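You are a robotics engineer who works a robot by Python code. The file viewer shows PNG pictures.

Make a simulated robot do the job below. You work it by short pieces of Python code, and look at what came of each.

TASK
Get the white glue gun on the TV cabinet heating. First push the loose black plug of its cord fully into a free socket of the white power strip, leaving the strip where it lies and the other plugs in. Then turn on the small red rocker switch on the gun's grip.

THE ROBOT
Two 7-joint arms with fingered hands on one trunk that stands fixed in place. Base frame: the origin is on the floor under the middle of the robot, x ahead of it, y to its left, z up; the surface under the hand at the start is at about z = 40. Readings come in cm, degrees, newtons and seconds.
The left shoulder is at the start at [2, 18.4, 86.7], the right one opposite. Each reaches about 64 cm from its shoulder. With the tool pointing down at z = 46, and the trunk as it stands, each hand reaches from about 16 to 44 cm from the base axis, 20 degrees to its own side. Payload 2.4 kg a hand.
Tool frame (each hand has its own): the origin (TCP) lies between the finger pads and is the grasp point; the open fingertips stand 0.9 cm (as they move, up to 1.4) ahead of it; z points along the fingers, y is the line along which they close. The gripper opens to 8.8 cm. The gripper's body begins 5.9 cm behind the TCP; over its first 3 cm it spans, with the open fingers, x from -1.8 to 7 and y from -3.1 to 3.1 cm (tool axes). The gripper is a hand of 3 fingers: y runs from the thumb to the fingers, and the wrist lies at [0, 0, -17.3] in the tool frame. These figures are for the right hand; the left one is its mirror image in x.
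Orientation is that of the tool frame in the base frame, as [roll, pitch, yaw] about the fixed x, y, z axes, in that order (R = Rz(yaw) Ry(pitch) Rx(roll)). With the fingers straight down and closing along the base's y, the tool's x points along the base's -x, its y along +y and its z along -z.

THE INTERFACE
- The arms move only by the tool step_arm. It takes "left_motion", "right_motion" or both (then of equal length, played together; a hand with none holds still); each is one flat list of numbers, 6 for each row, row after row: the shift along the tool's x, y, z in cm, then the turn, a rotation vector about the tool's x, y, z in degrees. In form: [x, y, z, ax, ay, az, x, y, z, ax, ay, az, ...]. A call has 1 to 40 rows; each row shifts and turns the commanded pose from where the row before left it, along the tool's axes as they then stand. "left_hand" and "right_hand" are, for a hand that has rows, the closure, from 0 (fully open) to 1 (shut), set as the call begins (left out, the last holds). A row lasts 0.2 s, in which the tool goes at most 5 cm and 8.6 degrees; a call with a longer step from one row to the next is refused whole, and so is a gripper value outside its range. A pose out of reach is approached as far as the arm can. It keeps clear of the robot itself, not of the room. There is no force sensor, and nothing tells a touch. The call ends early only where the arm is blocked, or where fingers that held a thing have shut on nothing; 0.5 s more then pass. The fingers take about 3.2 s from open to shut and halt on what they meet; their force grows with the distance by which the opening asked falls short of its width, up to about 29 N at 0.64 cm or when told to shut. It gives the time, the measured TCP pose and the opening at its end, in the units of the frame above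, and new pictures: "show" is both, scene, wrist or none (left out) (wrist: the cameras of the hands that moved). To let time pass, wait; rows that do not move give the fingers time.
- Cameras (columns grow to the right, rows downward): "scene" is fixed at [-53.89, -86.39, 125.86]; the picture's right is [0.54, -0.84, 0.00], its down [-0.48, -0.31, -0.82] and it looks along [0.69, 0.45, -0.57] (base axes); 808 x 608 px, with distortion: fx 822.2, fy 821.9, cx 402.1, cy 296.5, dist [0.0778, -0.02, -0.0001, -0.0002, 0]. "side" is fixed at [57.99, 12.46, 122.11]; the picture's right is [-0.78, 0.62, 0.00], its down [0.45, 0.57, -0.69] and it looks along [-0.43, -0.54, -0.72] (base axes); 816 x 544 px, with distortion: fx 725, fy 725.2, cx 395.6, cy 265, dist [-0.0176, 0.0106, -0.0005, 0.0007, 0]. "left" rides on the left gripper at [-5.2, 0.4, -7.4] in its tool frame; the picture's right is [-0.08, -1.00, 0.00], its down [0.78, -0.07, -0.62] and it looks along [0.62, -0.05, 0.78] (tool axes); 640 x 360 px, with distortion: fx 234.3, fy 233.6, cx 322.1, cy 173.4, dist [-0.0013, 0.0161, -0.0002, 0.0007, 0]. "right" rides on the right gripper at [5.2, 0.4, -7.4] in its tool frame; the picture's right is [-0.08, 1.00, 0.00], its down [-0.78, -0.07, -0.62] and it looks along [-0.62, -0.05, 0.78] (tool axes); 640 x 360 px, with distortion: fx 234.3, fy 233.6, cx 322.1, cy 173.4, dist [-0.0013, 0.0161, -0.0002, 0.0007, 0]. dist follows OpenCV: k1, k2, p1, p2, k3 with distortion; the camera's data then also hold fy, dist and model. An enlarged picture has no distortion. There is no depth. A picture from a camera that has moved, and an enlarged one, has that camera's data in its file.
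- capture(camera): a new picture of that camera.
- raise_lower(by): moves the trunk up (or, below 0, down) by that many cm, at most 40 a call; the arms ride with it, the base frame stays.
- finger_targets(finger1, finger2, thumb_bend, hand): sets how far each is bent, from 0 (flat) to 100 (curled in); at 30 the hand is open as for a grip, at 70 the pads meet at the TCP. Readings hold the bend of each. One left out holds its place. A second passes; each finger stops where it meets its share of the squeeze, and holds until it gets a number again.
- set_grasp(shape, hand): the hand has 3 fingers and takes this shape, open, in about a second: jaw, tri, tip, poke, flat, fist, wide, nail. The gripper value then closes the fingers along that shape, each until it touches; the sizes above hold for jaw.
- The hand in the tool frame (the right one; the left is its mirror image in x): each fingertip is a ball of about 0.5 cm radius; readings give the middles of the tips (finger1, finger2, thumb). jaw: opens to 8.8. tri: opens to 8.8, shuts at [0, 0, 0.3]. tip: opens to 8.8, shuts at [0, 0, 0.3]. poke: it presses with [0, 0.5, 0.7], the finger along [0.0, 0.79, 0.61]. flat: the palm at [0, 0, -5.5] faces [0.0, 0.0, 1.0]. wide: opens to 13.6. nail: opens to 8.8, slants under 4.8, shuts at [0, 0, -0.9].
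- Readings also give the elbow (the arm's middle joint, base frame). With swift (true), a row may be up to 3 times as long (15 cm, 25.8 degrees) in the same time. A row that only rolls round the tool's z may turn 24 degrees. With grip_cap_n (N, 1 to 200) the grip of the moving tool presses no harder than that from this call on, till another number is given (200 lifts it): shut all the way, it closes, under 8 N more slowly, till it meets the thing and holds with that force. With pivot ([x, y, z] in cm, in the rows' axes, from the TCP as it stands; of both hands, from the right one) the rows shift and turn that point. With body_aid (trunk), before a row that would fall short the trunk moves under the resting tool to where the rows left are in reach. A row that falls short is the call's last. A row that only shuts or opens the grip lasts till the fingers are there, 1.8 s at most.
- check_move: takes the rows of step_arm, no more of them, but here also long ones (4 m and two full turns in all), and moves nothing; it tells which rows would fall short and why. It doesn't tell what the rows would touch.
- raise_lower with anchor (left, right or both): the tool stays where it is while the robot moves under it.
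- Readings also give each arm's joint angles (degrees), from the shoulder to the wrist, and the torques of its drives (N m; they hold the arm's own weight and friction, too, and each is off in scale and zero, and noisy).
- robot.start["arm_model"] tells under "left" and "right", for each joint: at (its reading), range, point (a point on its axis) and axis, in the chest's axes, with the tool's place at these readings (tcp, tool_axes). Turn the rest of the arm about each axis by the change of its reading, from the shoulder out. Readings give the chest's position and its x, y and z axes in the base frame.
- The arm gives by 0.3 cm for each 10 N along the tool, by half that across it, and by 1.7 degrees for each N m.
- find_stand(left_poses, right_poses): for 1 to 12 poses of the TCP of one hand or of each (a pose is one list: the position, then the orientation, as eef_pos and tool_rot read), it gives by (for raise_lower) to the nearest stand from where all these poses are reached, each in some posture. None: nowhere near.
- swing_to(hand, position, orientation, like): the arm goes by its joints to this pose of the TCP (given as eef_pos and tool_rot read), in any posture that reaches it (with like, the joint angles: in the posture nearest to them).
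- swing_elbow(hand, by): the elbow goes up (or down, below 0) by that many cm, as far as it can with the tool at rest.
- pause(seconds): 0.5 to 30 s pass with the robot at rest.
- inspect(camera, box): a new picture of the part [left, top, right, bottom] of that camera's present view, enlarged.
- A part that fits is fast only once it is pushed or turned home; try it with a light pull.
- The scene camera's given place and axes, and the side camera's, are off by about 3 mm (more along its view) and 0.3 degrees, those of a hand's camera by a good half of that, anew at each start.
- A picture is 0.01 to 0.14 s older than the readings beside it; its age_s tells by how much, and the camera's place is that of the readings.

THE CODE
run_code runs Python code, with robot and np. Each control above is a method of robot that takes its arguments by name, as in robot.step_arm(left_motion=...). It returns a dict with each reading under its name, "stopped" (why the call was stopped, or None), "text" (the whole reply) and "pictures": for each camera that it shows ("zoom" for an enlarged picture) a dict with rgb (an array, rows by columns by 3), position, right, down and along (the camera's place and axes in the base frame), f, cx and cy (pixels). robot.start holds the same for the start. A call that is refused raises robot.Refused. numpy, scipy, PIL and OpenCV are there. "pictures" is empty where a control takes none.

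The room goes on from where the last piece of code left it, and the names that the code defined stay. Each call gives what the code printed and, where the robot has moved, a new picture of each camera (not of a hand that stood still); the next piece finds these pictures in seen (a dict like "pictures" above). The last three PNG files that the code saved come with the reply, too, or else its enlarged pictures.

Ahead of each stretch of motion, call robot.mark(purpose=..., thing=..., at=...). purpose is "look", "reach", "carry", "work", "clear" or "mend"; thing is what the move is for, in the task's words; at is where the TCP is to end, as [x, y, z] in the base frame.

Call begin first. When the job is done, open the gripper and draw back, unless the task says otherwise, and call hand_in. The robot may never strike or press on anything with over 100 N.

Request:
begin()

```text
The code runs in /workdir/runs/start0.
clock: 0.0
left_eef_pos: [27.16, -5.02, 73.6]
left_tool_rot: [179.9, 0.0, -180.0]
left_finger_gap: 8.81
left_shape: jaw
left_bend: [30.0, 30.0, 30.0]
left_fingertips: [[-0.76, 4.93, 0.32], [0.83, 4.86, 0.24], [0.07, -5.03, 0.26]]
left_joint angles: [111.5, 1.9, 77.7, 96.3, 110.6, 77.0, -0.2]
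left_joint torques: [5.66, 0.74, 3.07, -0.62, -0.04, 0.04, -0.02]
left_elbow: [24.32, 16.87, 94.93]
right_eef_pos: [21.87, -23.97, 70.77]
right_tool_rot: [180.0, 0.0, 180.0]
right_finger_gap: 8.77
right_shape: jaw
right_bend: [30.0, 30.0, 30.0]
right_fingertips: [[0.83, 4.89, 0.41], [-0.81, 4.87, 0.4], [0.04, -5.05, 0.33]]
right_joint angles: [161.3, 14.0, -11.1, 140.0, -27.3, -20.9, -79.4]
right_joint torques: [3.85, -2.03, 0.3, -1.22, 0.01, -0.02, -0.04]
right_elbow: [11.81, -24.46, 107.81]
trunk travel left (down, up): [-8.1, 74.9]
chest position: [-0.02, -0.03, 86.67]
chest axes: [[1.0, 0.0002, -0.0002], [-0.0002, 1.0, 0.0001], [0.0002, -0.0001, 1.0]]
at 0 s; pictures: scene, right, left, side
```

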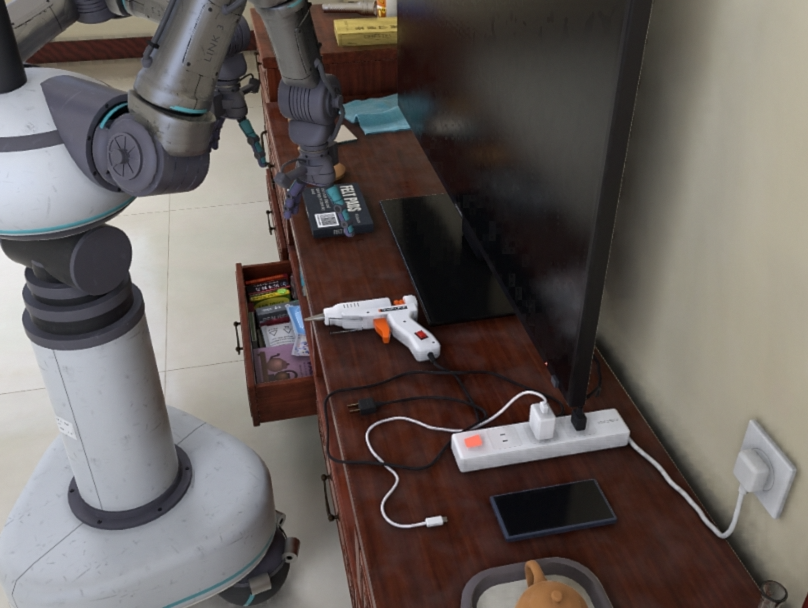

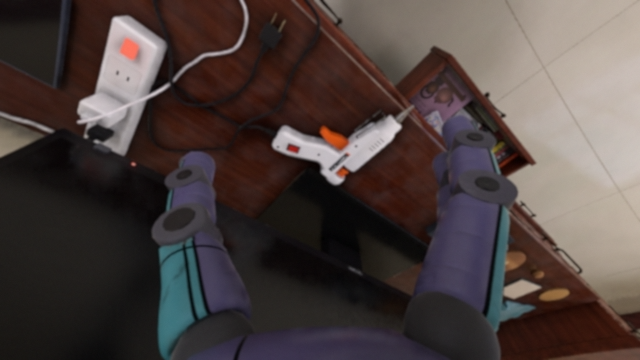

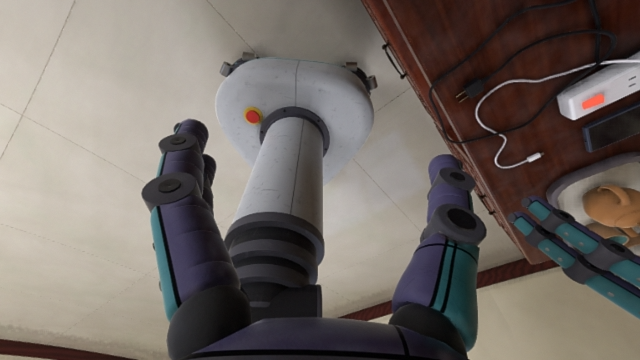

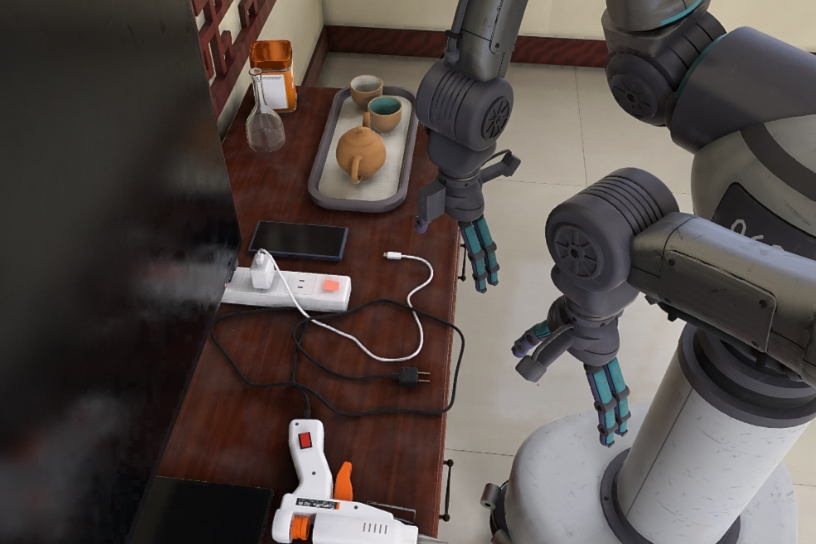

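```python
import cv2, json
from PIL import Image
print(robot.start.keys())
print(robot.start["arm_model"])
for k,v in robot.start['pictures'].items():
    print(k,{a:(b if a!='rgb' else b.shape) for a,b in v.items()})
def save(p,name): Image.fromarray(p['rgb']).save(name)
Z={}
Z['side_plug']=robot.inspect(camera='side',box=[370,345,460,405])['pictures']['zoom']
Z['side_strip']=robot.inspect(camera='side',box=[220,240,360,330])['pictures']['zoom']
Z['scene_plug']=robot.inspect(camera='scene',box=[320,375,410,440])['pictures']['zoom']
for k,v in Z.items():
    print(k,{a:(b if a!='rgb' else b.shape) for a,b in v.items()}); save(v,k+'.png')
```

```text
dict_keys(['stopped', 'text', 'clock', 'left_eef_pos', 'left_tool_rot', 'left_finger_gap', 'left_shape', 'left_bend', 'left_fingertips', 'left_joint angles', 'left_joint torques', 'left_elbow', 'right_eef_pos', 'right_tool_rot', 'right_finger_gap', 'right_shape', 'right_bend', 'right_fingertips', 'right_joint angles', 'right_joint torques', 'right_elbow', 'trunk travel left (down, up)', 'chest position', 'chest axes', 'pictures', 'arm_model'])
{'left': {'at': [111.48, 1.9, 77.74, 96.31, 110.59, 77.02, -0.2], 'range': [[-66.0, 170.0], [-23.0, 147.0], [-147.0, 147.0], [2.0, 144.0], [-164.0, 164.0], [-115.0, 115.0], [-172.0, 172.0]], 'point': [[1.98, 12.33, 0.02], [1.98, 18.44, 0.02], [8.65, 18.68, 2.65], [24.51, 16.67, 8.3], [26.99, 9.59, 7.61], [27.07, -5.04, 4.23], [27.08, -5.04, -1.27]], 'axis': [[0.0, -1.0, 0.0001], [-0.3664, 0.0001, 0.9304], [-0.9299, -0.0331, -0.3662], [0.3516, 0.2122, -0.9118], [-0.0051, 0.9744, 0.2248], [1.0, 0.005, 0.001], [-0.001, -0.0001, 1.0]], 'slides': [False, False, False, False, False, False, False], 'tcp': [27.09, -5.03, -13.08], 'tool_axes': [[-1.0, -0.0014, -0.001], [-0.0014, 1.0, 0.0001], [0.001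, 0.0001, -1.0]]}, 'right': {'at': [161.27, 14.0, -11.06, 139.96, -27.34, -20.85, -79.36], 'range': [[-66.0, 170.0], [-23.0, 147.0], [-147.0, 147.0], [2.0, 144.0], [-164.0, 164.0], [-115.0, 115.0], [-172.0, 172.0]], 'point': [[1.98, -12.31, 0.02], [1.98, -18.42, 0.03], [4.21, -20.16, 6.62], [11.82, -24.7, 21.07], [16.66, -25.02, 15.29], [21.91, -24.03, 1.26], [21.91, -24.04, -4.24]], 'axis': [[0.0, -1.0, 0.0001], [0.9471, 0.0, -0.3209], [0.3114, -0.2418, 0.919], [0.2579, 0.9523, 0.1632], [0.35, 0.0653, -0.9345], [0.1846, -0.9828, 0.0004], [0.0002, -0.0004, -1.0]], 'slides': [False, False, False, False, False, False, False], 'tcp': [21.92, -24.04, -16.04], 'tool_axes': [[-1.0, 0.0, -0.0002], [0.0, 1.0, -0.0004], [0.0002, -0.0004, -1.0]]}}
scene {'position': array([-53.89, -86.39, 125.86]), 'right': array([ 0.5439, -0.8392,  0.    ]), 'down': array([-0.4791, -0.3105, -0.821 ]), 'along': array([ 0.6889,  0.4465, -0.5709]), 'f': 822.2, 'cx': 402.1, 'cy': 296.5, 'fy': 821.9, 'dist': array([ 0.0778, -0.02  , -0.0001, -0.0002,  0.    ]), 'model': 'radial', 'age_s': 0.075, 'rgb': (608, 808, 3)}
right {'position': array([ 16.66, -23.54,  78.09]), 'right': array([0.0847, 0.9964, 0.    ]), 'down': array([ 0.7813, -0.0664,  0.6206]), 'along': array([ 0.6184, -0.0526, -0.7842]), 'f': 234.3, 'cx': 322.1, 'cy': 173.4, 'fy': 233.6, 'dist': array([-0.0013,  0.0161, -0.0002,  0.0007,  0.    ]), 'model': 'radial', 'age_s': 0.083, 'rgb': (360, 640, 3)}
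left {'position': array([32.33, -4.4 , 80.94]), 'right': array([ 8.610e-02, -9.963e-01, -8.000e-04]), 'down': array([-0.7814, -0.068 ,  0.6203]), 'along': array([-0.6181, -0.0527, -0.7844]), 'f': 234.3, 'cx': 322.1, 'cy': 173.4, 'fy': 233.6, 'dist': array([-0.0013,  0.0161, -0.0002,  0.0007,  0.    ]), 'model': 'radial', 'age_s': 0.087, 'rgb': (360, 640, 3)}
side {'position': array([ 57.99,  12.46, 122.11]), 'right': array([-0.7844,  0.6203,  0.    ]), 'down': array([ 0.4473,  0.5656, -0.6928]), 'along': array([-0.4297, -0.5435, -0.7211]), 'f': 725.0, 'cx': 395.6, 'cy': 265.0, 'fy': 725.2, 'dist': array([-0.0176,  0.0106, -0.0005,  0.0007,  0.    ]), 'model': 'radial', 'age_s': 0.072, 'rgb': (544, 816, 3)}
side_plug {'position': array([ 57.99,  12.46, 122.11]), 'right': array([-0.7844,  0.6203,  0.    ]), 'down': array([ 0.4473,  0.5656, -0.6928]), 'along': array([-0.4297, -0.5435, -0.7211]), 'f': 6534.1, 'cx': 233.1, 'cy': -720.9, 'age_s': 0.072, 'rgb': (542, 816, 3)}
side_strip {'position': array([ 57.99,  12.46, 122.11]), 'right': array([-0.7844,  0.6203,  0.    ]), 'down': array([ 0.4473,  0.5656, -0.6928]), 'along': array([-0.4297, -0.5435, -0.7211]), 'f': 4217.9, 'cx': 1023.2, 'cy': 154.2, 'age_s': 0.072, 'rgb': (542, 816, 3)}
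scene_plug {'position': array([-53.89, -86.39, 125.86]), 'right': array([ 0.5439, -0.8392,  0.    ]), 'down': array([-0.4791, -0.3105, -0.821 ]), 'along': array([ 0.6889,  0.4465, -0.5709]), 'f': 7394.2, 'cx': 737.2, 'cy': -692.0, 'age_s': 0.075, 'rgb': (609, 808, 3)}
at 0 s; pictures: side_plug.png, side_strip.png, scene_plug.png
```

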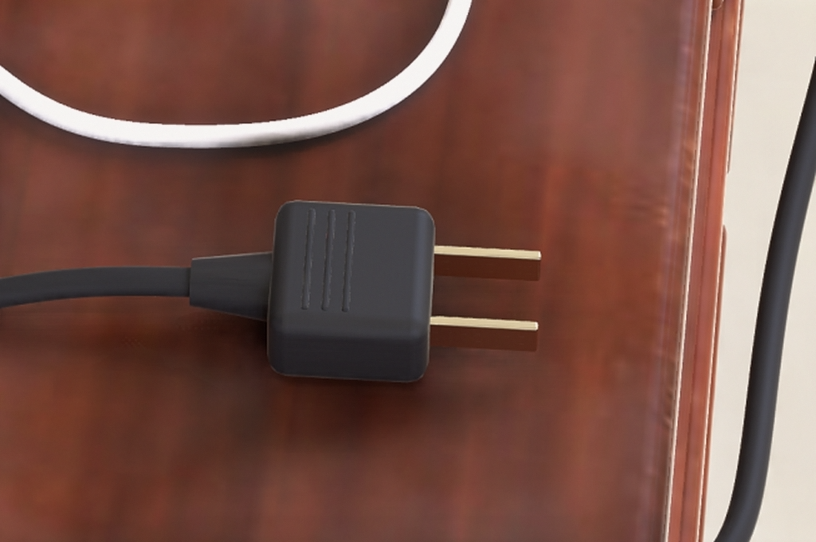

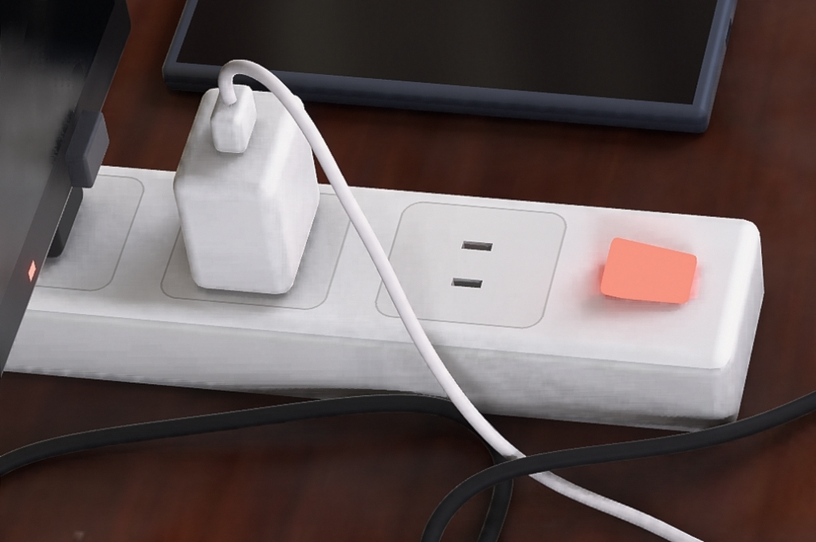

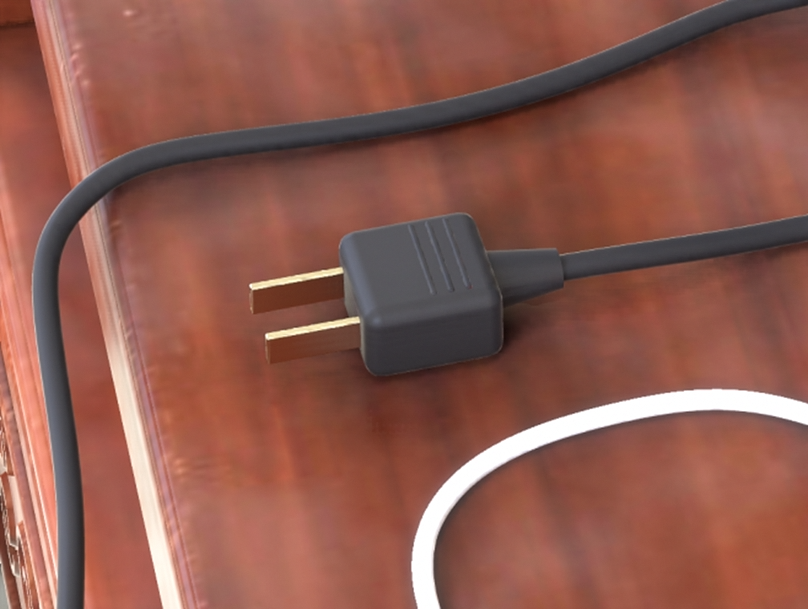

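```python
def zoom(cam,box,name):
    v=robot.inspect(camera=cam,box=box)['pictures']['zoom']; Z[name]=v; save(v,name+'.png'); return v
zoom('scene',[440,385,640,485],'scene_strip')
zoom('scene',[295,280,455,390],'scene_gun')
zoom('side',[255,405,465,544],'side_gun')
```

```text
at 0 s; pictures: scene_strip.png, scene_gun.png, side_gun.png
```

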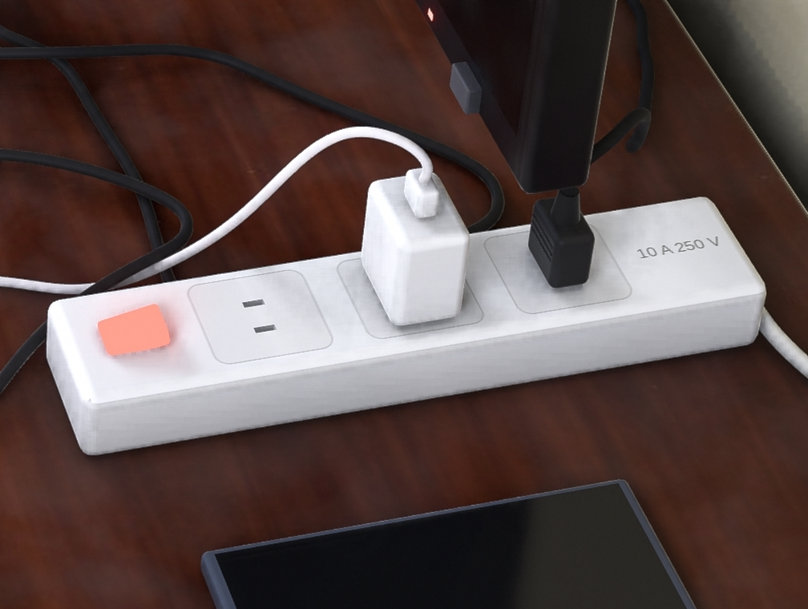

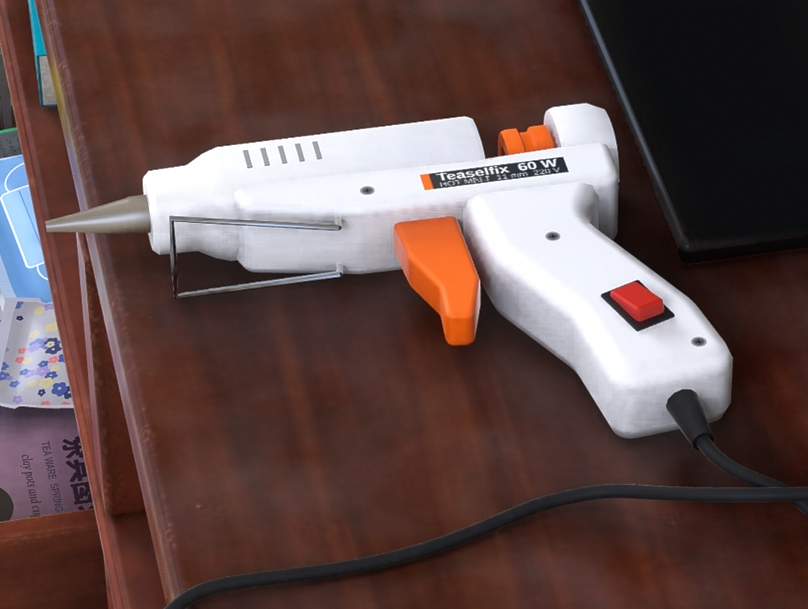

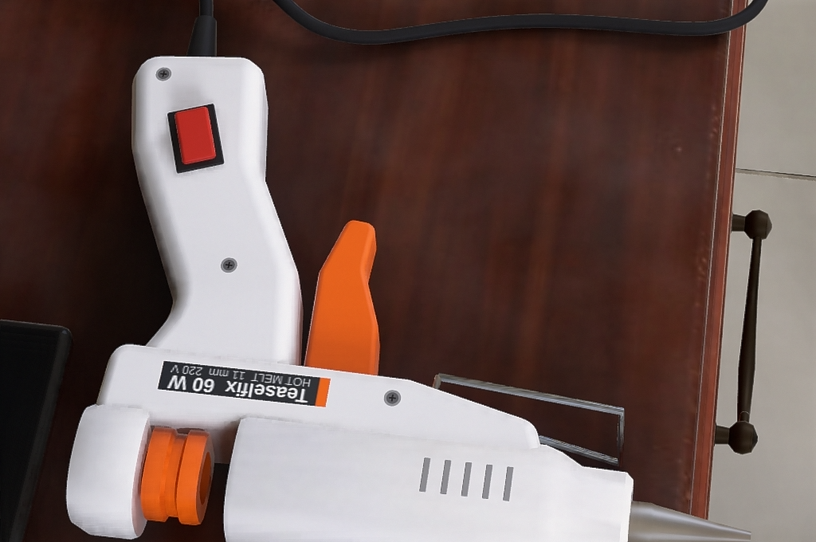

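```python
zoom('scene',[310,340,610,540],'scene_cord')
zoom('side',[195,235,480,440],'side_cord')
zoom('scene',[460,415,540,470],'scene_sock')
```

```text
at 0 s; pictures: scene_cord.png, side_cord.png, scene_sock.png
```

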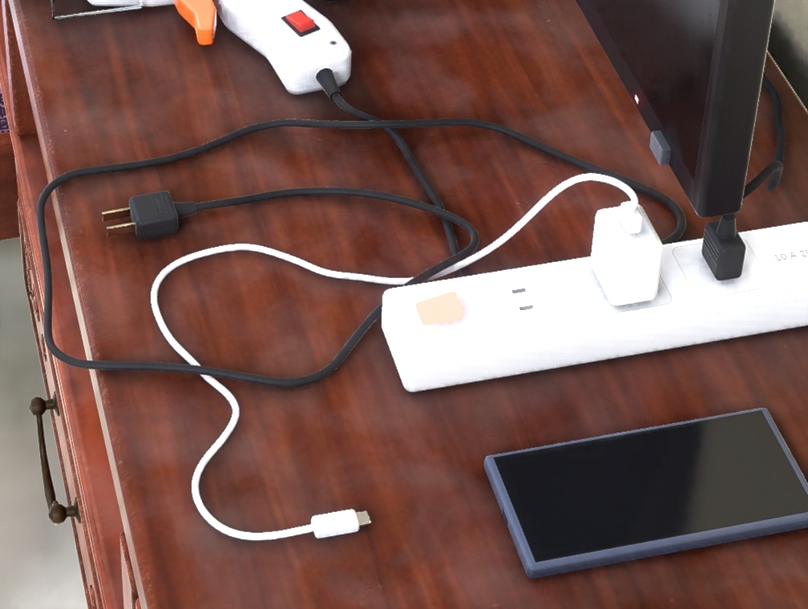

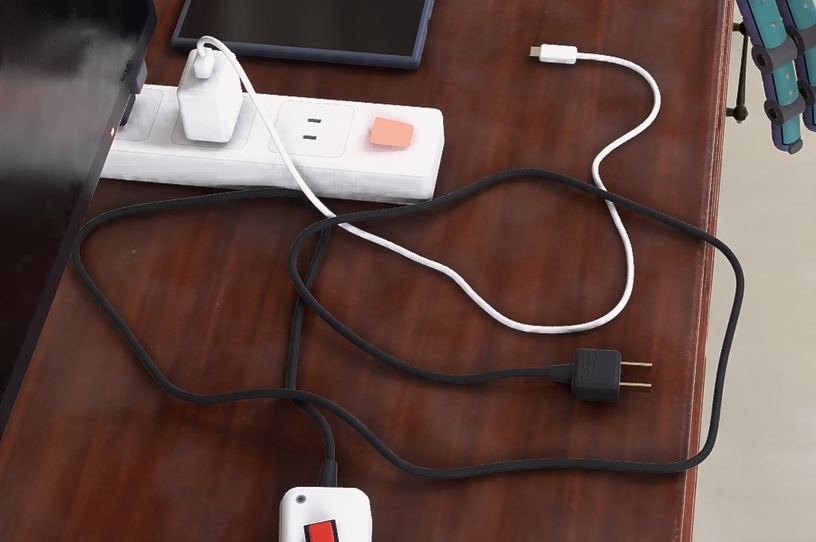

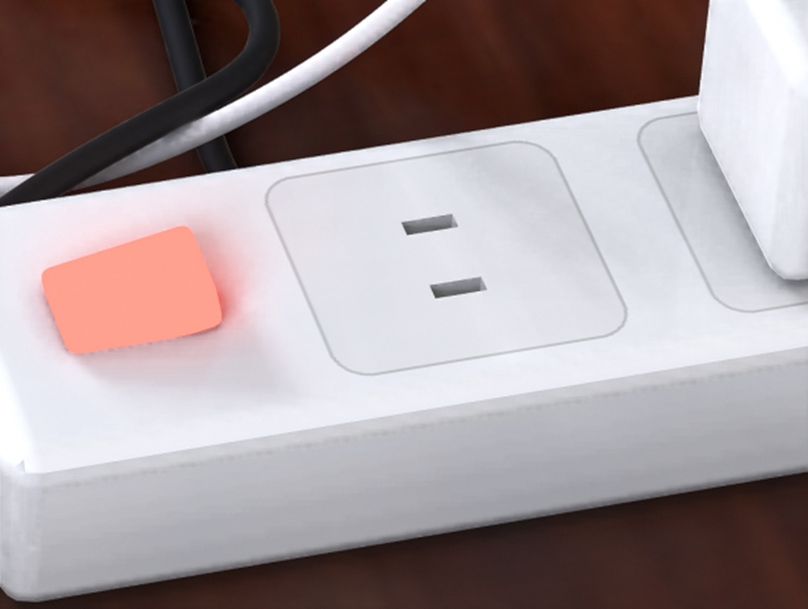

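```python
from scipy.spatial.transform import Rotation as Rot
np.set_printoptions(precision=3,suppress=True,linewidth=150)
def ray(c,uv):
    u,v=uv
    if 'dist' in c and c.get('dist') is not None:
        K=np.array([[c['f'],0,c['cx']],[0,c.get('fy',c['f']),c['cy']],[0,0,1]])
        x,y=cv2.undistortPoints(np.array([[[u,v]]],float),K,np.array(c['dist'],float))[0,0]
    else:
        x=(u-c['cx'])/c['f']; y=(v-c['cy'])/c['f']
    d=x*np.array(c['right'])+y*np.array(c['down'])+np.array(c['along'])
    return np.array(c['position'],float),d/np.linalg.norm(d)
def tri(*obs):
    A=np.zeros((3,3));b=np.zeros(3);rs=[]
    for c,uv in obs:
        o,d=ray(c,uv);M=np.eye(3)-np.outer(d,d);A+=M;b+=M@o;rs.append((o,M))
    p=np.linalg.solve(A,b)
    return p,[round(float(np.linalg.norm(M@(p-o))),3) for o,M in rs]
def onz(c,uv,z):
    o,d=ray(c,uv);return o+d*(z-o[2])/d[2]
def proj(c,P):
    P=np.atleast_2d(P)-np.array(c['position'])
    q=np.stack([P@np.array(c['right']),P@np.array(c['down']),P@np.array(c['along'])],1)
    if c.get('dist') is not None:
        K=np.array([[c['f'],0,c['cx']],[0,c.get('fy',c['f']),c['cy']],[0,0,1]])
        return cv2.projectPoints(q,np.zeros(3),np.zeros(3),K,np.array(c['dist'],float))[0][:,0]
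    return np.stack([c['cx']+c['f']*q[:,0]/q[:,2],c['cy']+c['f']*q[:,1]/q[:,2]],1)
for n,a,b in [('tipA',(540,255),(266,336)),('tipB',(537,325),(250,286)),('rootA',(434,250),(359,320)),('rootB',(431,320),(343,270)),('relief end',(190,281),(561,268))]:
    print(n,tri((Z['side_plug'],a),(Z['scene_plug'],b)))
for n,a,b in [('slotA',(477,246),(458.5,287.5)),('slotB',(466.5,283),(429.5,224))]:
    print(n,tri((Z['side_strip'],a),(Z['scene_sock'],b)))
for n,a,b in [('screw1',(163,74),(698,342)),('screw2',(229,265),(552,236)),('screw3',(392,398),(367,190)),('fr1',(167,112),(675,315)),('fr2',(214,104),(638,331)),('fr3',(224,164),(600,295))]:
    print(n,tri((Z['side_gun'],a),(Z['scene_gun'],b)))
print('usb tip',tri((Z['side_cord'],(531,51)),(Z['scene_cord'],(369,517))))
print('charger cable top',tri((Z['side_strip'],(227,98)),(Z['scene_strip'],(424,180))))
zoom('side',[280,265,340,305],'side_sock')
zoom('side',[280,420,335,460],'side_sw')
zoom('scene',[400,318,444,351],'scene_sw')
```

```text
tipA (array([ 18.764, -29.825,  41.106]), [0.068, 0.068])
tipB (array([ 19.615, -28.88 ,  41.109]), [0.064, 0.064])
rootA (array([ 19.946, -30.893,  41.087]), [0.067, 0.067])
rootB (array([ 20.796, -29.948,  41.094]), [0.076, 0.076])
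relief end (array([ 23.07 , -32.865,  40.846]), [0.07, 0.07])
slotA (array([ 23.906, -53.14 ,  43.219]), [0.071, 0.071])
slotB (array([ 24.806, -52.233,  43.219]), [0.063, 0.063])
screw1 (array([ 37.701, -33.103,  43.148]), [0.015, 0.015])
screw2 (array([ 39.8  , -26.144,  43.294]), [0.018, 0.018])
screw3 (array([ 38.444, -19.571,  43.421]), [0.016, 0.016])
fr1 (array([ 38.388, -31.802,  43.254]), [0.008, 0.008])
fr2 (array([ 37.056, -31.178,  43.19 ]), [0.024, 0.024])
fr3 (array([ 37.993, -29.158,  43.224]), [0.0, 0.0])
usb tip (array([  9.491, -52.095,  40.568]), [0.143, 0.143])
charger cable top (array([ 28.263, -56.61 ,  48.522]), [0.004, 0.004])
at 0 s; pictures: side_sock.png, side_sw.png, scene_sw.png
```

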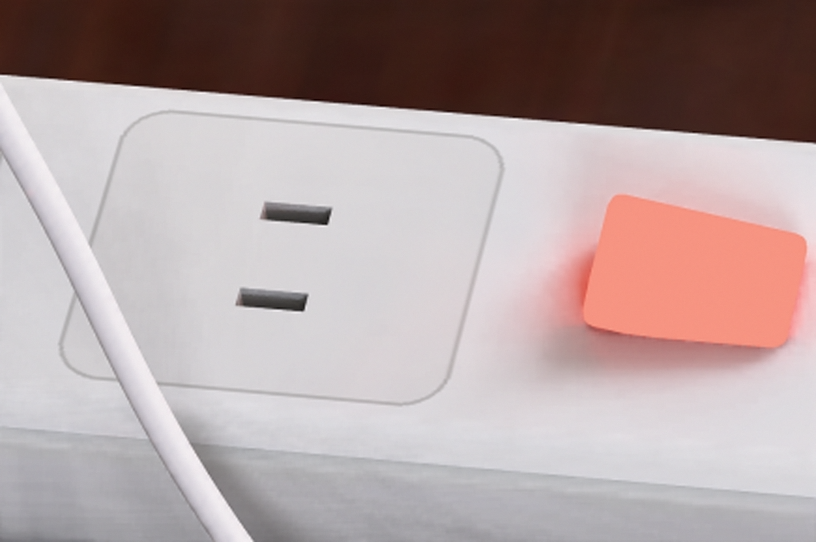

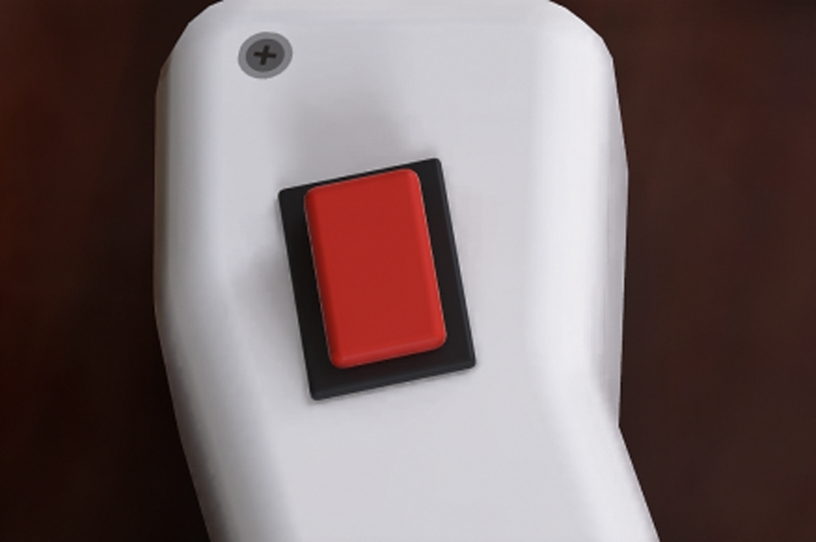

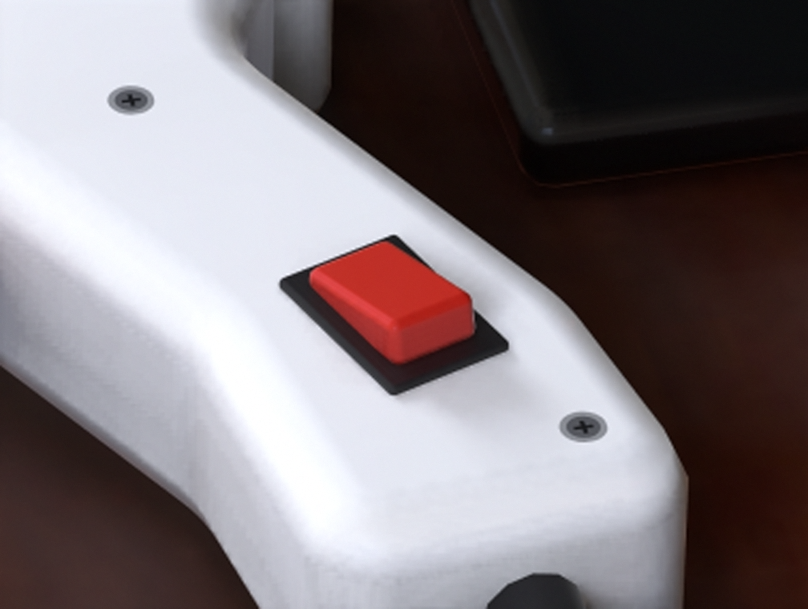

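```python
zoom('side',[350,120,620,300],'side_rhand')
zoom('scene',[230,110,410,245],'scene_rhand')
zoom('side',[450,280,720,460],'side_lhand')
```

```text
at 0 s; pictures: side_rhand.png, scene_rhand.png, side_lhand.png
```

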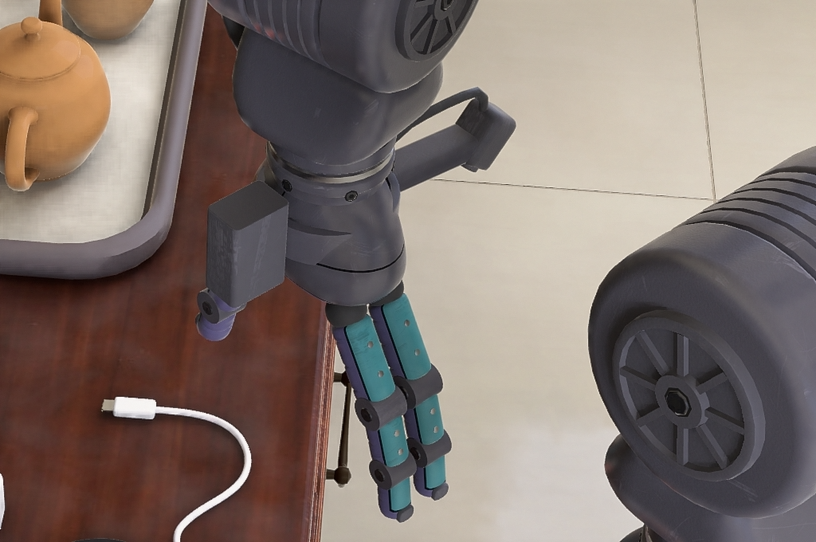

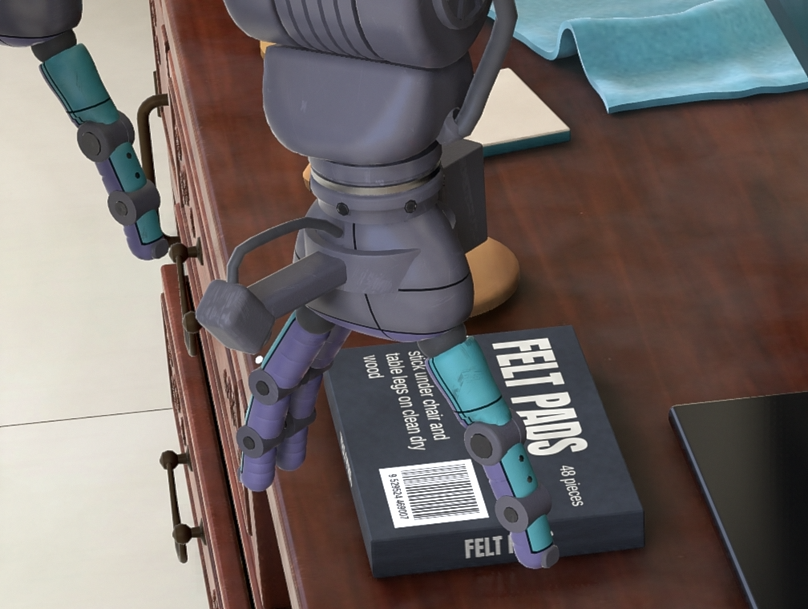

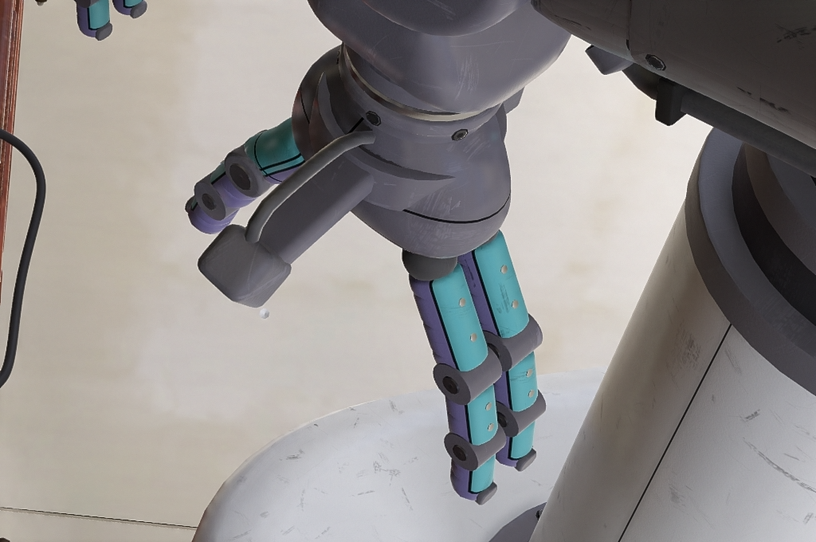

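```python
def draw(c,segs,name=None,col=(0,255,0),img=None):
    im=c['rgb'].copy() if img is None else img
    for a,b in segs:
        p=proj(c,np.array([a,b]))
        if np.abs(p).max()<1e4:
            cv2.line(im,tuple(int(round(x*16)) for x in p[0]),tuple(int(round(x*16)) for x in p[1]),col,1,cv2.LINE_AA,4)
    if name: Image.fromarray(im).save(name)
    return im
def boxsegs(c,R,h):
    import itertools
    V={s:c+R@(np.array(s)*h) for s in itertools.product([-1,1],repeat=3)}
    return [(V[a],V[b]) for a in V for b in V if a<b and sum(x!=y for x,y in zip(a,b))==1]
# plug frame: origin at the middle of front face, axes: b (blades), s (separation), u
db=np.array([-1.1815,1.068,0]);db/=np.linalg.norm(db);up=np.array([0,0,1.]);sp=np.cross(db,up)
print(db,sp)
P0=np.array([20.371,-30.42,41.09-0.315])
Rp0=np.stack([db,-sp,up],1)
def plugsegs(P,R,L=2.4,W=2.4,T=1.5):
    s=boxsegs(P-R[:,0]*L/2,R,np.array([L,W,T])/2)
    for k in(-1,1): s+=boxsegs(P+R[:,0]*0.8+k*0.635*R[:,1],R,np.array([0.8,0.075,0.315]))
    return s
o,d=ray(Z['side_plug'],(432.5,285));o2,d2=ray(Z['scene_plug'],(351,295))
n=np.cross(d,d2);n/=np.linalg.norm(n);gap=(o-o2)@n;print(gap,n)
draw(Z['side_plug'],plugsegs(P0+n*gap/2,Rp0),'a.png');draw(Z['scene_plug'],plugsegs(P0-n*gap/2,Rp0),'b.png')
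S=robot.start['pictures']
print('edge',[onz(S['side'],p,40.03) for p in [(438,520),(446,380),(455,260)]])
print('TV led',tri((Z['side_strip'],(32,270)),(Z['scene_strip'],(431,15))))
print('TV knob',tri((Z['side_strip'],(92,147)),(Z['scene_strip'],(461,88))))
print('TV corner',tri((Z['side_strip'],(131,25)),(Z['scene_strip'],(523,191))))
print('strip corners',[onz(Z['scene_strip'],p,43.22) for p in [(48,300),(84,402),(710,196),(764,286)]])
print('strip sw',tri((Z['side_sock'],(615,196)),(Z['scene_sock'],(215,290))))
print('slot corners side',[onz(Z['side_sock'],p,43.22) for p in [(265,202),(333,207),(329,225),(260,220),(240,288),(309,293),(305,312),(236,306)]])
print('slot corners scene',[onz(Z['scene_sock'],p,43.22) for p in [(401,221),(452,213),(458,227),(407,235),(430,284),(481,276),(487,290),(436,298)]])
print('cam box',tri((Z['side_rhand'],(488,135)),(Z['scene_rhand'],(235,315))))
print('back box',tri((Z['side_rhand'],(208,207)),(Z['scene_rhand'],(483,146))))
zoom('right',[230,0,320,70],'r_plug')
```

```text
[-0.742  0.671  0.   ] [ 0.671  0.742 -0.   ]
-0.1436809603600822 [ 0.661 -0.746  0.087]
edge [array([ 30.957, -13.713,  40.03 ]), array([ 17.173, -28.096,  40.03 ]), array([  1.036, -44.44 ,  40.03 ])]
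TV led (array([ 35.173, -53.543,  49.628]), [0.02, 0.02])
TV knob (array([ 32.092, -56.123,  49.649]), [0.003, 0.003])
TV corner (array([ 29.024, -59.829,  49.026]), [0.022, 0.022])
strip corners [array([ 21.1 , -46.18,  43.22]), array([ 17.551, -49.64 ,  43.22 ]), array([ 38.749, -63.625,  43.22 ]), array([ 35.362, -66.908,  43.22 ])]
strip sw (array([ 21.368, -50.63 ,  43.929]), [0.077, 0.077])
slot corners side [array([ 24.047, -53.428,  43.22 ]), array([ 23.505, -52.905,  43.22 ]), array([ 23.687, -52.708,  43.22 ]), array([ 24.237, -53.237,  43.22 ]), array([ 24.955, -52.53 ,  43.22 ]), array([ 24.408, -52.004,  43.22 ]), array([ 24.595, -51.799,  43.22 ]), array([ 25.132, -52.335,  43.22 ])]
slot corners scene [array([ 24.7  , -51.908,  43.22 ]), array([ 25.231, -52.435,  43.22 ]), array([ 25.029, -52.633,  43.22 ]), array([ 24.499, -52.106,  43.22 ]), array([ 23.817, -52.818,  43.22 ]), array([ 24.342, -53.341,  43.22 ]), array([ 24.143, -53.535,  43.22 ]), array([ 23.619, -53.012,  43.22 ])]
cam box (array([ 15.655, -23.474,  79.16 ]), [0.077, 0.077])
back box (array([ 25.875, -24.731,  80.684]), [0.104, 0.104])
at 0 s; pictures: a.png, b.png, r_plug.png
```

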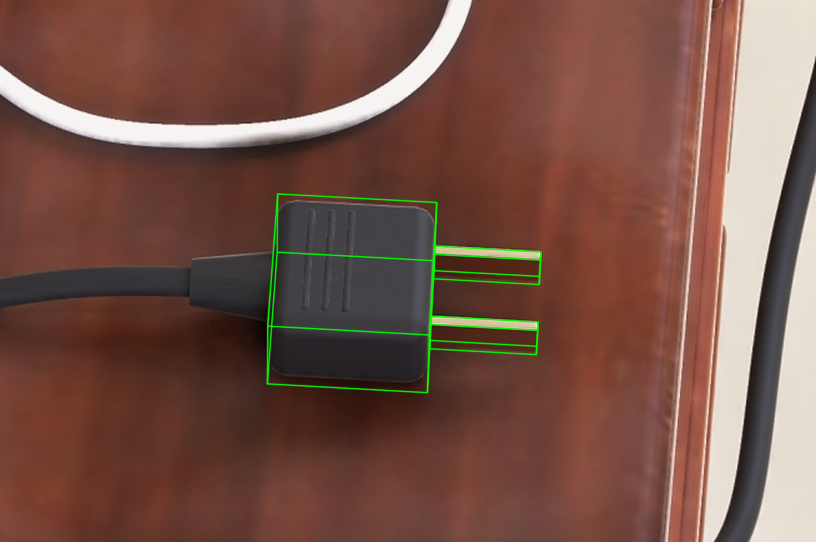

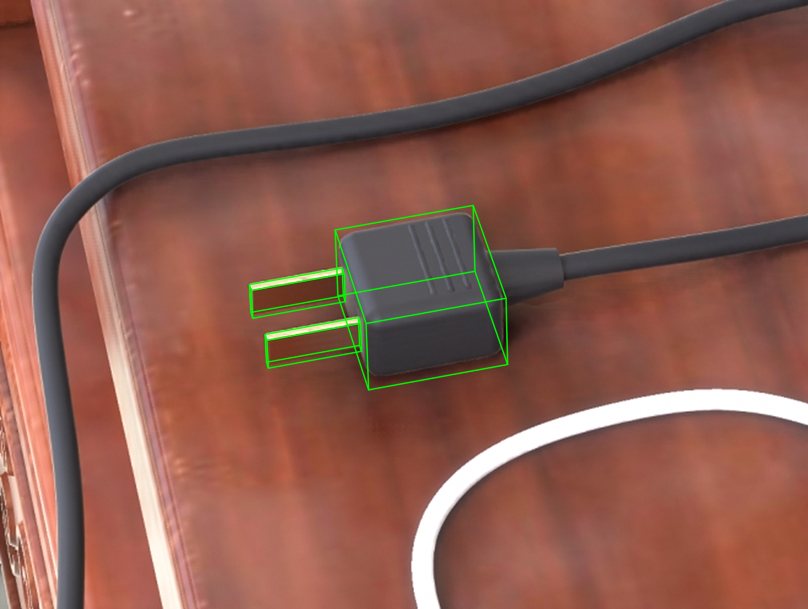

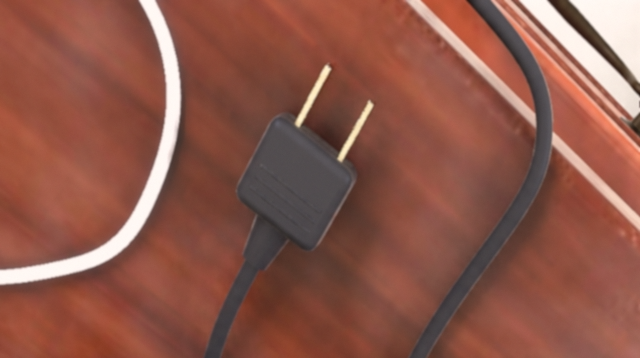

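```python
from scipy.optimize import least_squares
AM=robot.start['arm_model']
def fk(q,hand='right',chest=np.array([-0.02,-0.03,86.67])):
    m=AM[hand];R=np.eye(3);t=np.zeros(3);pts=[]
    for i in range(7):
        p=np.array(m['point'][i]);a=np.array(m['axis'][i]);a=a/np.linalg.norm(a)
        pts.append(R@p+t+chest)
        Ri=Rot.from_rotvec(a*np.radians(q[i]-m['at'][i])).as_matrix()
        t=t+R@(p-Ri@p);R=R@Ri
    return R@np.array(m['tcp'])+t+chest,R@np.array(m['tool_axes']).T,np.array(pts)
def ik(p,R,q0,hand='right',chest=np.array([-0.02,-0.03,86.67]),w=0.002):
    rg=np.array(AM[hand]['range'])
    def f(q):
        pp,RR,_=fk(q,hand,chest)
        return np.r_[pp-p,Rot.from_matrix(RR@R.T).as_rotvec()*30,w*(q-q0)]
    r=least_squares(f,np.clip(q0,rg[:,0]+1e-3,rg[:,1]-1e-3),bounds=(rg[:,0],rg[:,1]))
    return r.x,np.linalg.norm(r.fun[:6])
def Rof(rpy): return Rot.from_euler('xyz',rpy,degrees=True).as_matrix()
def rpy(R): return Rot.from_matrix(R).as_euler('xyz',degrees=True)
def frame(y,z):
    z=z/np.linalg.norm(z);y=y-z*(y@z);y=y/np.linalg.norm(y);return np.stack([np.cross(y,z),y,z],1)
nTV=np.array([-0.714,0.70,0]);pTV=np.array([35.17,-53.54,49.6])
tvd=lambda P:(P-pTV)@nTV
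SOCK=np.array([24.356,-52.687,43.22]);ss=np.array([0.70,0.714,0]);sf=np.array([-0.714,0.70,0])
p0=np.array(robot.start['right_eef_pos']);R0=Rof(robot.start['right_tool_rot']);q0=np.array(robot.start['right_joint angles'])
def interp(pa,Ra,pb,Rb,n):
    rv=Rot.from_matrix(Ra.T@Rb).as_rotvec()
    return [(pa+(pb-pa)*s,Ra@Rot.from_rotvec(rv*s).as_matrix()) for s in np.arange(1,n+1)/n]
def rows_of(pa,Ra,poses):
    out=[]
    for p,R in poses:
        out+=list(Ra.T@(p-pa))+list(np.degrees(Rot.from_matrix(Ra.T@R).as_rotvec()));pa,Ra=p,R
    return [float(x) for x in out]
for al in (30,38):
  for sg in (1,-1):
    a=np.radians(al)
    Rg=frame(sg*sp,-np.cos(a)*up+np.sin(a)*db);pg=P0-1.5*db+0.3*up
    Ri=frame(sg*ss,-np.cos(a)*sf-np.sin(a)*up);pi=SOCK+1.5*up+0.3*sf
    q=q0.copy();print('alpha',al,'sg',sg)
    allp=[]
    for (pa,Ra,pb,Rb) in [(p0,R0,pg,Rg),(pg,Rg,pg+8*up,Rg),(pg+8*up,Rg,pi+5*up,Ri),(pi+5*up,Ri,pi,Ri)]:
        for p,R in interp(pa,Ra,pb,Rb,15): q,e=ik(p,R,q)
        pts=fk(q)[2];print('  ',q.round(0),round(e,2),'elbow',pts[3].round(1),'wrist',pts[5].round(1),'tv',tvd(pts[[3,5]]).round(1))
        allp.append((pb,Rb))
    print(robot.check_move(right_motion=rows_of(p0,R0,allp))['text'])
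    print(robot.find_stand(right_poses=[list(pg)+list(rpy(Rg)),list(pi)+list(rpy(Ri))])['text'])
```

```text
alpha 30 sg 1
   [ 63.  35.  21.  47.  -4. -52. -84.] 0.0 elbow [ 18.8 -31.6  75.5] wrist [ 27.9 -37.2  56.1] tv [27.1 16.6]
   [ 92.  43.   8.  77. -11. -45. -78.] 0.0 elbow [ 19.9 -34.4  84.6] wrist [ 27.9 -37.2  64.1] tv [24.3 16.6]
   [ 74.  50.  -1.  80. -12.  63. -75.] 0.0 elbow [ 15.9 -36.9  79.9] wrist [ 13.4 -42.   58.4] tv [25.4 23.6]
   [ 54.  44.   8.  61.  -7.  57. -70.] 0.0 elbow [ 14.7 -34.7  74.3] wrist [ 13.4 -42.   53.4] tv [27.8 23.6]
every row is in reach
right fingertips at the last pose, as now bent (base frame): [[27.6, -49.0, 43.7], [28.2, -49.6, 45.1], [20.9, -56.3, 44.5]]
by: None
alpha 30 sg -1
   [  64.   19.  -19.   47. -133.   58. -104.] 0.01 elbow [ 20.9 -27.1  74.6] wrist [ 27.9 -37.2  56.1] tv [28.7 16.6]
   [  87.   17.  -25.   77. -135.   53. -112.] 0.0 elbow [ 24.3 -26.7  83.3] wrist [ 27.9 -37.2  64.1] tv [26.6 16.6]
   [  -7.   78.  145.   77. -164.  -28. -172.] 9.81 elbow [  3.4 -41.5  80. ] wrist [ 19.  -46.3  64.9] tv [31.1 16.7]
   [  29.   41.  107.    2. -164.   10. -172.] 9.6 elbow [ 12.2 -32.3  69.9] wrist [ 19.3 -48.2  56. ] tv [31.3 15.1]
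right hand would fall short: row 1, 2, 3, 4 (row 1: joint 7 at its end (1 is at the shoulder); short by 10.1 cm and 46.0 degrees; another posture of the arm reaches the last pose; with body_aid the robot looks for a place from which the rows are in reach)
right fingertips at the last pose, as now bent (base frame): [[21.3, -56.6, 45.1], [20.7, -56.0, 43.7], [27.9, -49.2, 44.5]]
by: None
alpha 38 sg 1
   [ 47.  28.  24.  13.   3. -77. -86.] 0.32 elbow [ 16.1 -28.8  70.2] wrist [ 29.2 -38.4  55. ] tv [30.9 14.9]
   [ 84.  41.  12.  65.  -7. -59. -81.] 0.0 elbow [ 20.  -33.8  82.3] wrist [ 29.4 -38.6  62.7] tv [24.7 14.6]
   [ 81.  55.  -2.  83. -17.  52. -78.] 0.0 elbow [ 15.1 -38.1  82.1] wrist [ 14.4 -42.9  60.4] tv [25.2 22.3]
   [ 61.  48.   8.  65. -14.  48. -72.] 0.0 elbow [ 14.9 -36.   76.5] wrist [ 14.4 -42.9  55.4] tv [26.8 22.3]
right hand would fall short: row 1 (row 1: the arm is stretched; short by 0.7 cm and 1.0 degrees; another posture of the arm reaches the last pose; with body_aid the robot looks for a place from which the rows are in reach)
right fingertips at the last pose, as now bent (base frame): [[27.5, -48.9, 43.7], [28.2, -49.6, 45.0], [20.9, -56.3, 44.4]]
by: None
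alpha 38 sg -1
   [  48.   24.  -17.   14. -135.   79.  -91.] 0.33 elbow [ 16.2 -28.8  70.3] wrist [ 29.2 -38.4  55. ] tv [30.9 14.9]
   [  82.   20.  -24.   65. -139.   66. -107.] 0.0 elbow [ 23.6 -27.5  81.1] wrist [ 29.4 -38.6  62.7] tv [26.5 14.6]
   [ -10.   78.  147.   79. -164.  -28. -172.] 6.22 elbow [  3.  -41.5  80. ] wrist [ 18.1 -45.8  64.3] tv [31.4 17.6]
   [  15.   66.  119.   55. -164.  -16. -172.] 7.27 elbow [  6.3 -39.3  75.4] wrist [ 19.  -46.9  58.8] tv [30.6 16.2]
right hand would fall short: row 1, 2, 3, 4 (row 1: joint 7 at its end (1 is at the shoulder); short by 11.2 cm and 52.0 degrees; another posture of the arm reaches the last pose; with body_aid the robot looks for a place from which the rows are in reach)
right fingertips at the last pose, as now bent (base frame): [[21.3, -56.6, 45.0], [20.6, -55.9, 43.7], [27.9, -49.2, 44.4]]
by: None
at 0 s; pictures: scene, side
```

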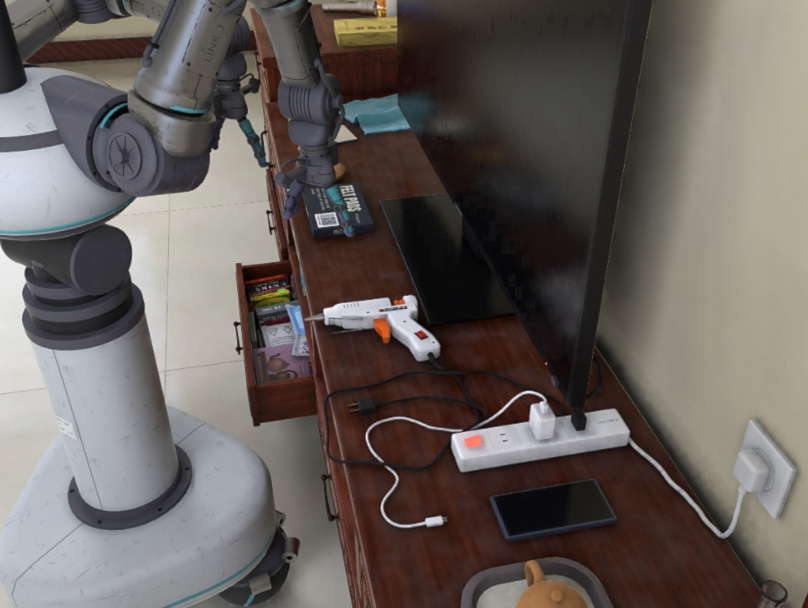

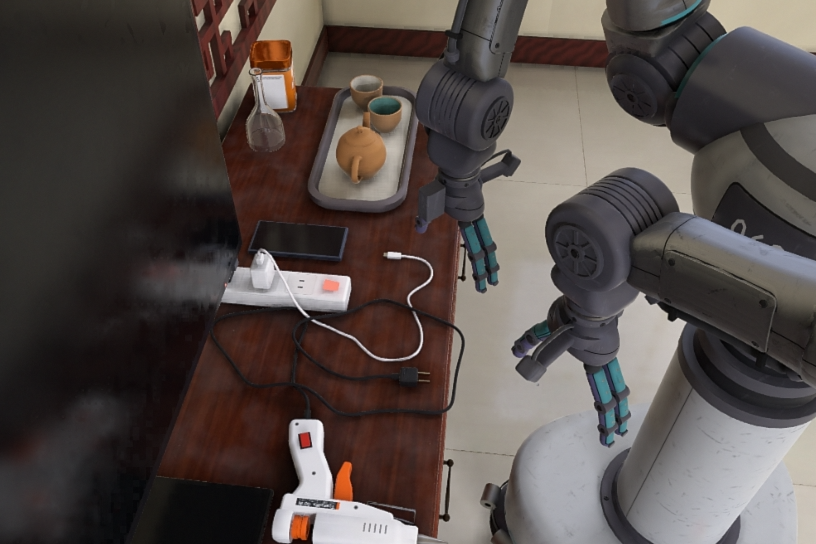

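```python
cmd=[p0.copy(),R0.copy()];LOG=[]
def ease(n): 
    s=np.arange(1,n+1)/n; return 0.5-0.5*np.cos(np.pi*s)
def line(pb,Rb,n,pa=None,Ra=None,e=True):
    pa=cmd[0] if pa is None else pa;Ra=cmd[1] if Ra is None else Ra
    rv=Rot.from_matrix(Ra.T@Rb).as_rotvec()
    return [(pa+(pb-pa)*s,Ra@Rot.from_rotvec(rv*s).as_matrix()) for s in (ease(n) if e else np.arange(1,n+1)/n)]
def report(r):
    global last,pm,Rm
    last=r;pm=np.array(r['right_eef_pos']);Rm=Rof(r['right_tool_rot']);LOG.append({k:v for k,v in r.items() if k!='pictures'})
    print('t',r['clock'],'stopped',r['stopped'],'\n pos',pm,'rot',r['right_tool_rot'],'err',pm-cmd[0],'roterr',np.degrees(Rot.from_matrix(cmd[1].T@Rm).as_rotvec()))
    print(' gap',r['right_finger_gap'],'bend',r['right_bend'],'tips',r['right_fingertips'])
    print(' q',r['right_joint angles'],'tau',r['right_joint torques'],'chest',r['chest position'])
def run(poses,**kw):
    r=robot.step_arm(right_motion=rows_of(cmd[0],cmd[1],poses),**kw)
    cmd[0],cmd[1]=poses[-1][0].copy(),poses[-1][1].copy();report(r);return r
a=np.radians(30)
Rg=frame(sp,-np.cos(a)*up+np.sin(a)*db)
G=P0-1.4*db;G[2]=40.03+0.95
pg=G-0.6*Rg[:,2]
pre=pg+3.0*up
poses=line(pre,Rg,14)
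print(robot.check_move(right_motion=rows_of(cmd[0],cmd[1],poses))['text'])
robot.mark(purpose='reach',thing='loose black plug of the glue gun',at=[float(x) for x in pg])
r=run(poses,right_hand=0.55)
Z0=dict(Z)
def zat(cam,P,w,name):
    c=robot.capture(camera=cam)['pictures'][cam];u,v=proj(c,P)[0];H,W=c['rgb'].shape[:2];h=w*H/W
    u=np.clip(u,w/2,W-w/2);v=np.clip(v,h/2,H-h/2)
    return zoom(cam,[int(round(x)) for x in (u-w/2,v-h/2,u+w/2,v+h/2)],name)
zat('right',P0-0.5*db,260,'r1');zat('side',G+2*up,110,'sd1');zat('scene',G+2*up,110,'sc1')
```

```text
every row is in reach
right fingertips at the last pose, as now bent (base frame): [[24.3, -27.4, 44.4], [25.3, -28.4, 43.6], [18.2, -35.3, 44.1]]
t 3.2 stopped None 
 pos [ 21.55 -31.56  44.26] rot [179.8, -29.9, 137.9] err [-0.082 -0.    -0.24 ] roterr [-0.194 -0.1   -0.01 ]
 gap 3.96 bend [52.0, 52.0, 51.0] tips [[0.72, 2.55, 0.39], [-0.76, 2.52, 0.35], [0.02, -2.63, 0.2]]
 q [75.3, 40.0, 17.0, 61.3, -8.5, -47.7, -80.9] tau [5.89, 1.18, 0.24, -0.74, 0.01, -0.05, 0.0] chest [-0.02, -0.03, 86.68]
at 3 s; pictures: scene, right, side, r1.png, sd1.png, sc1.png
```

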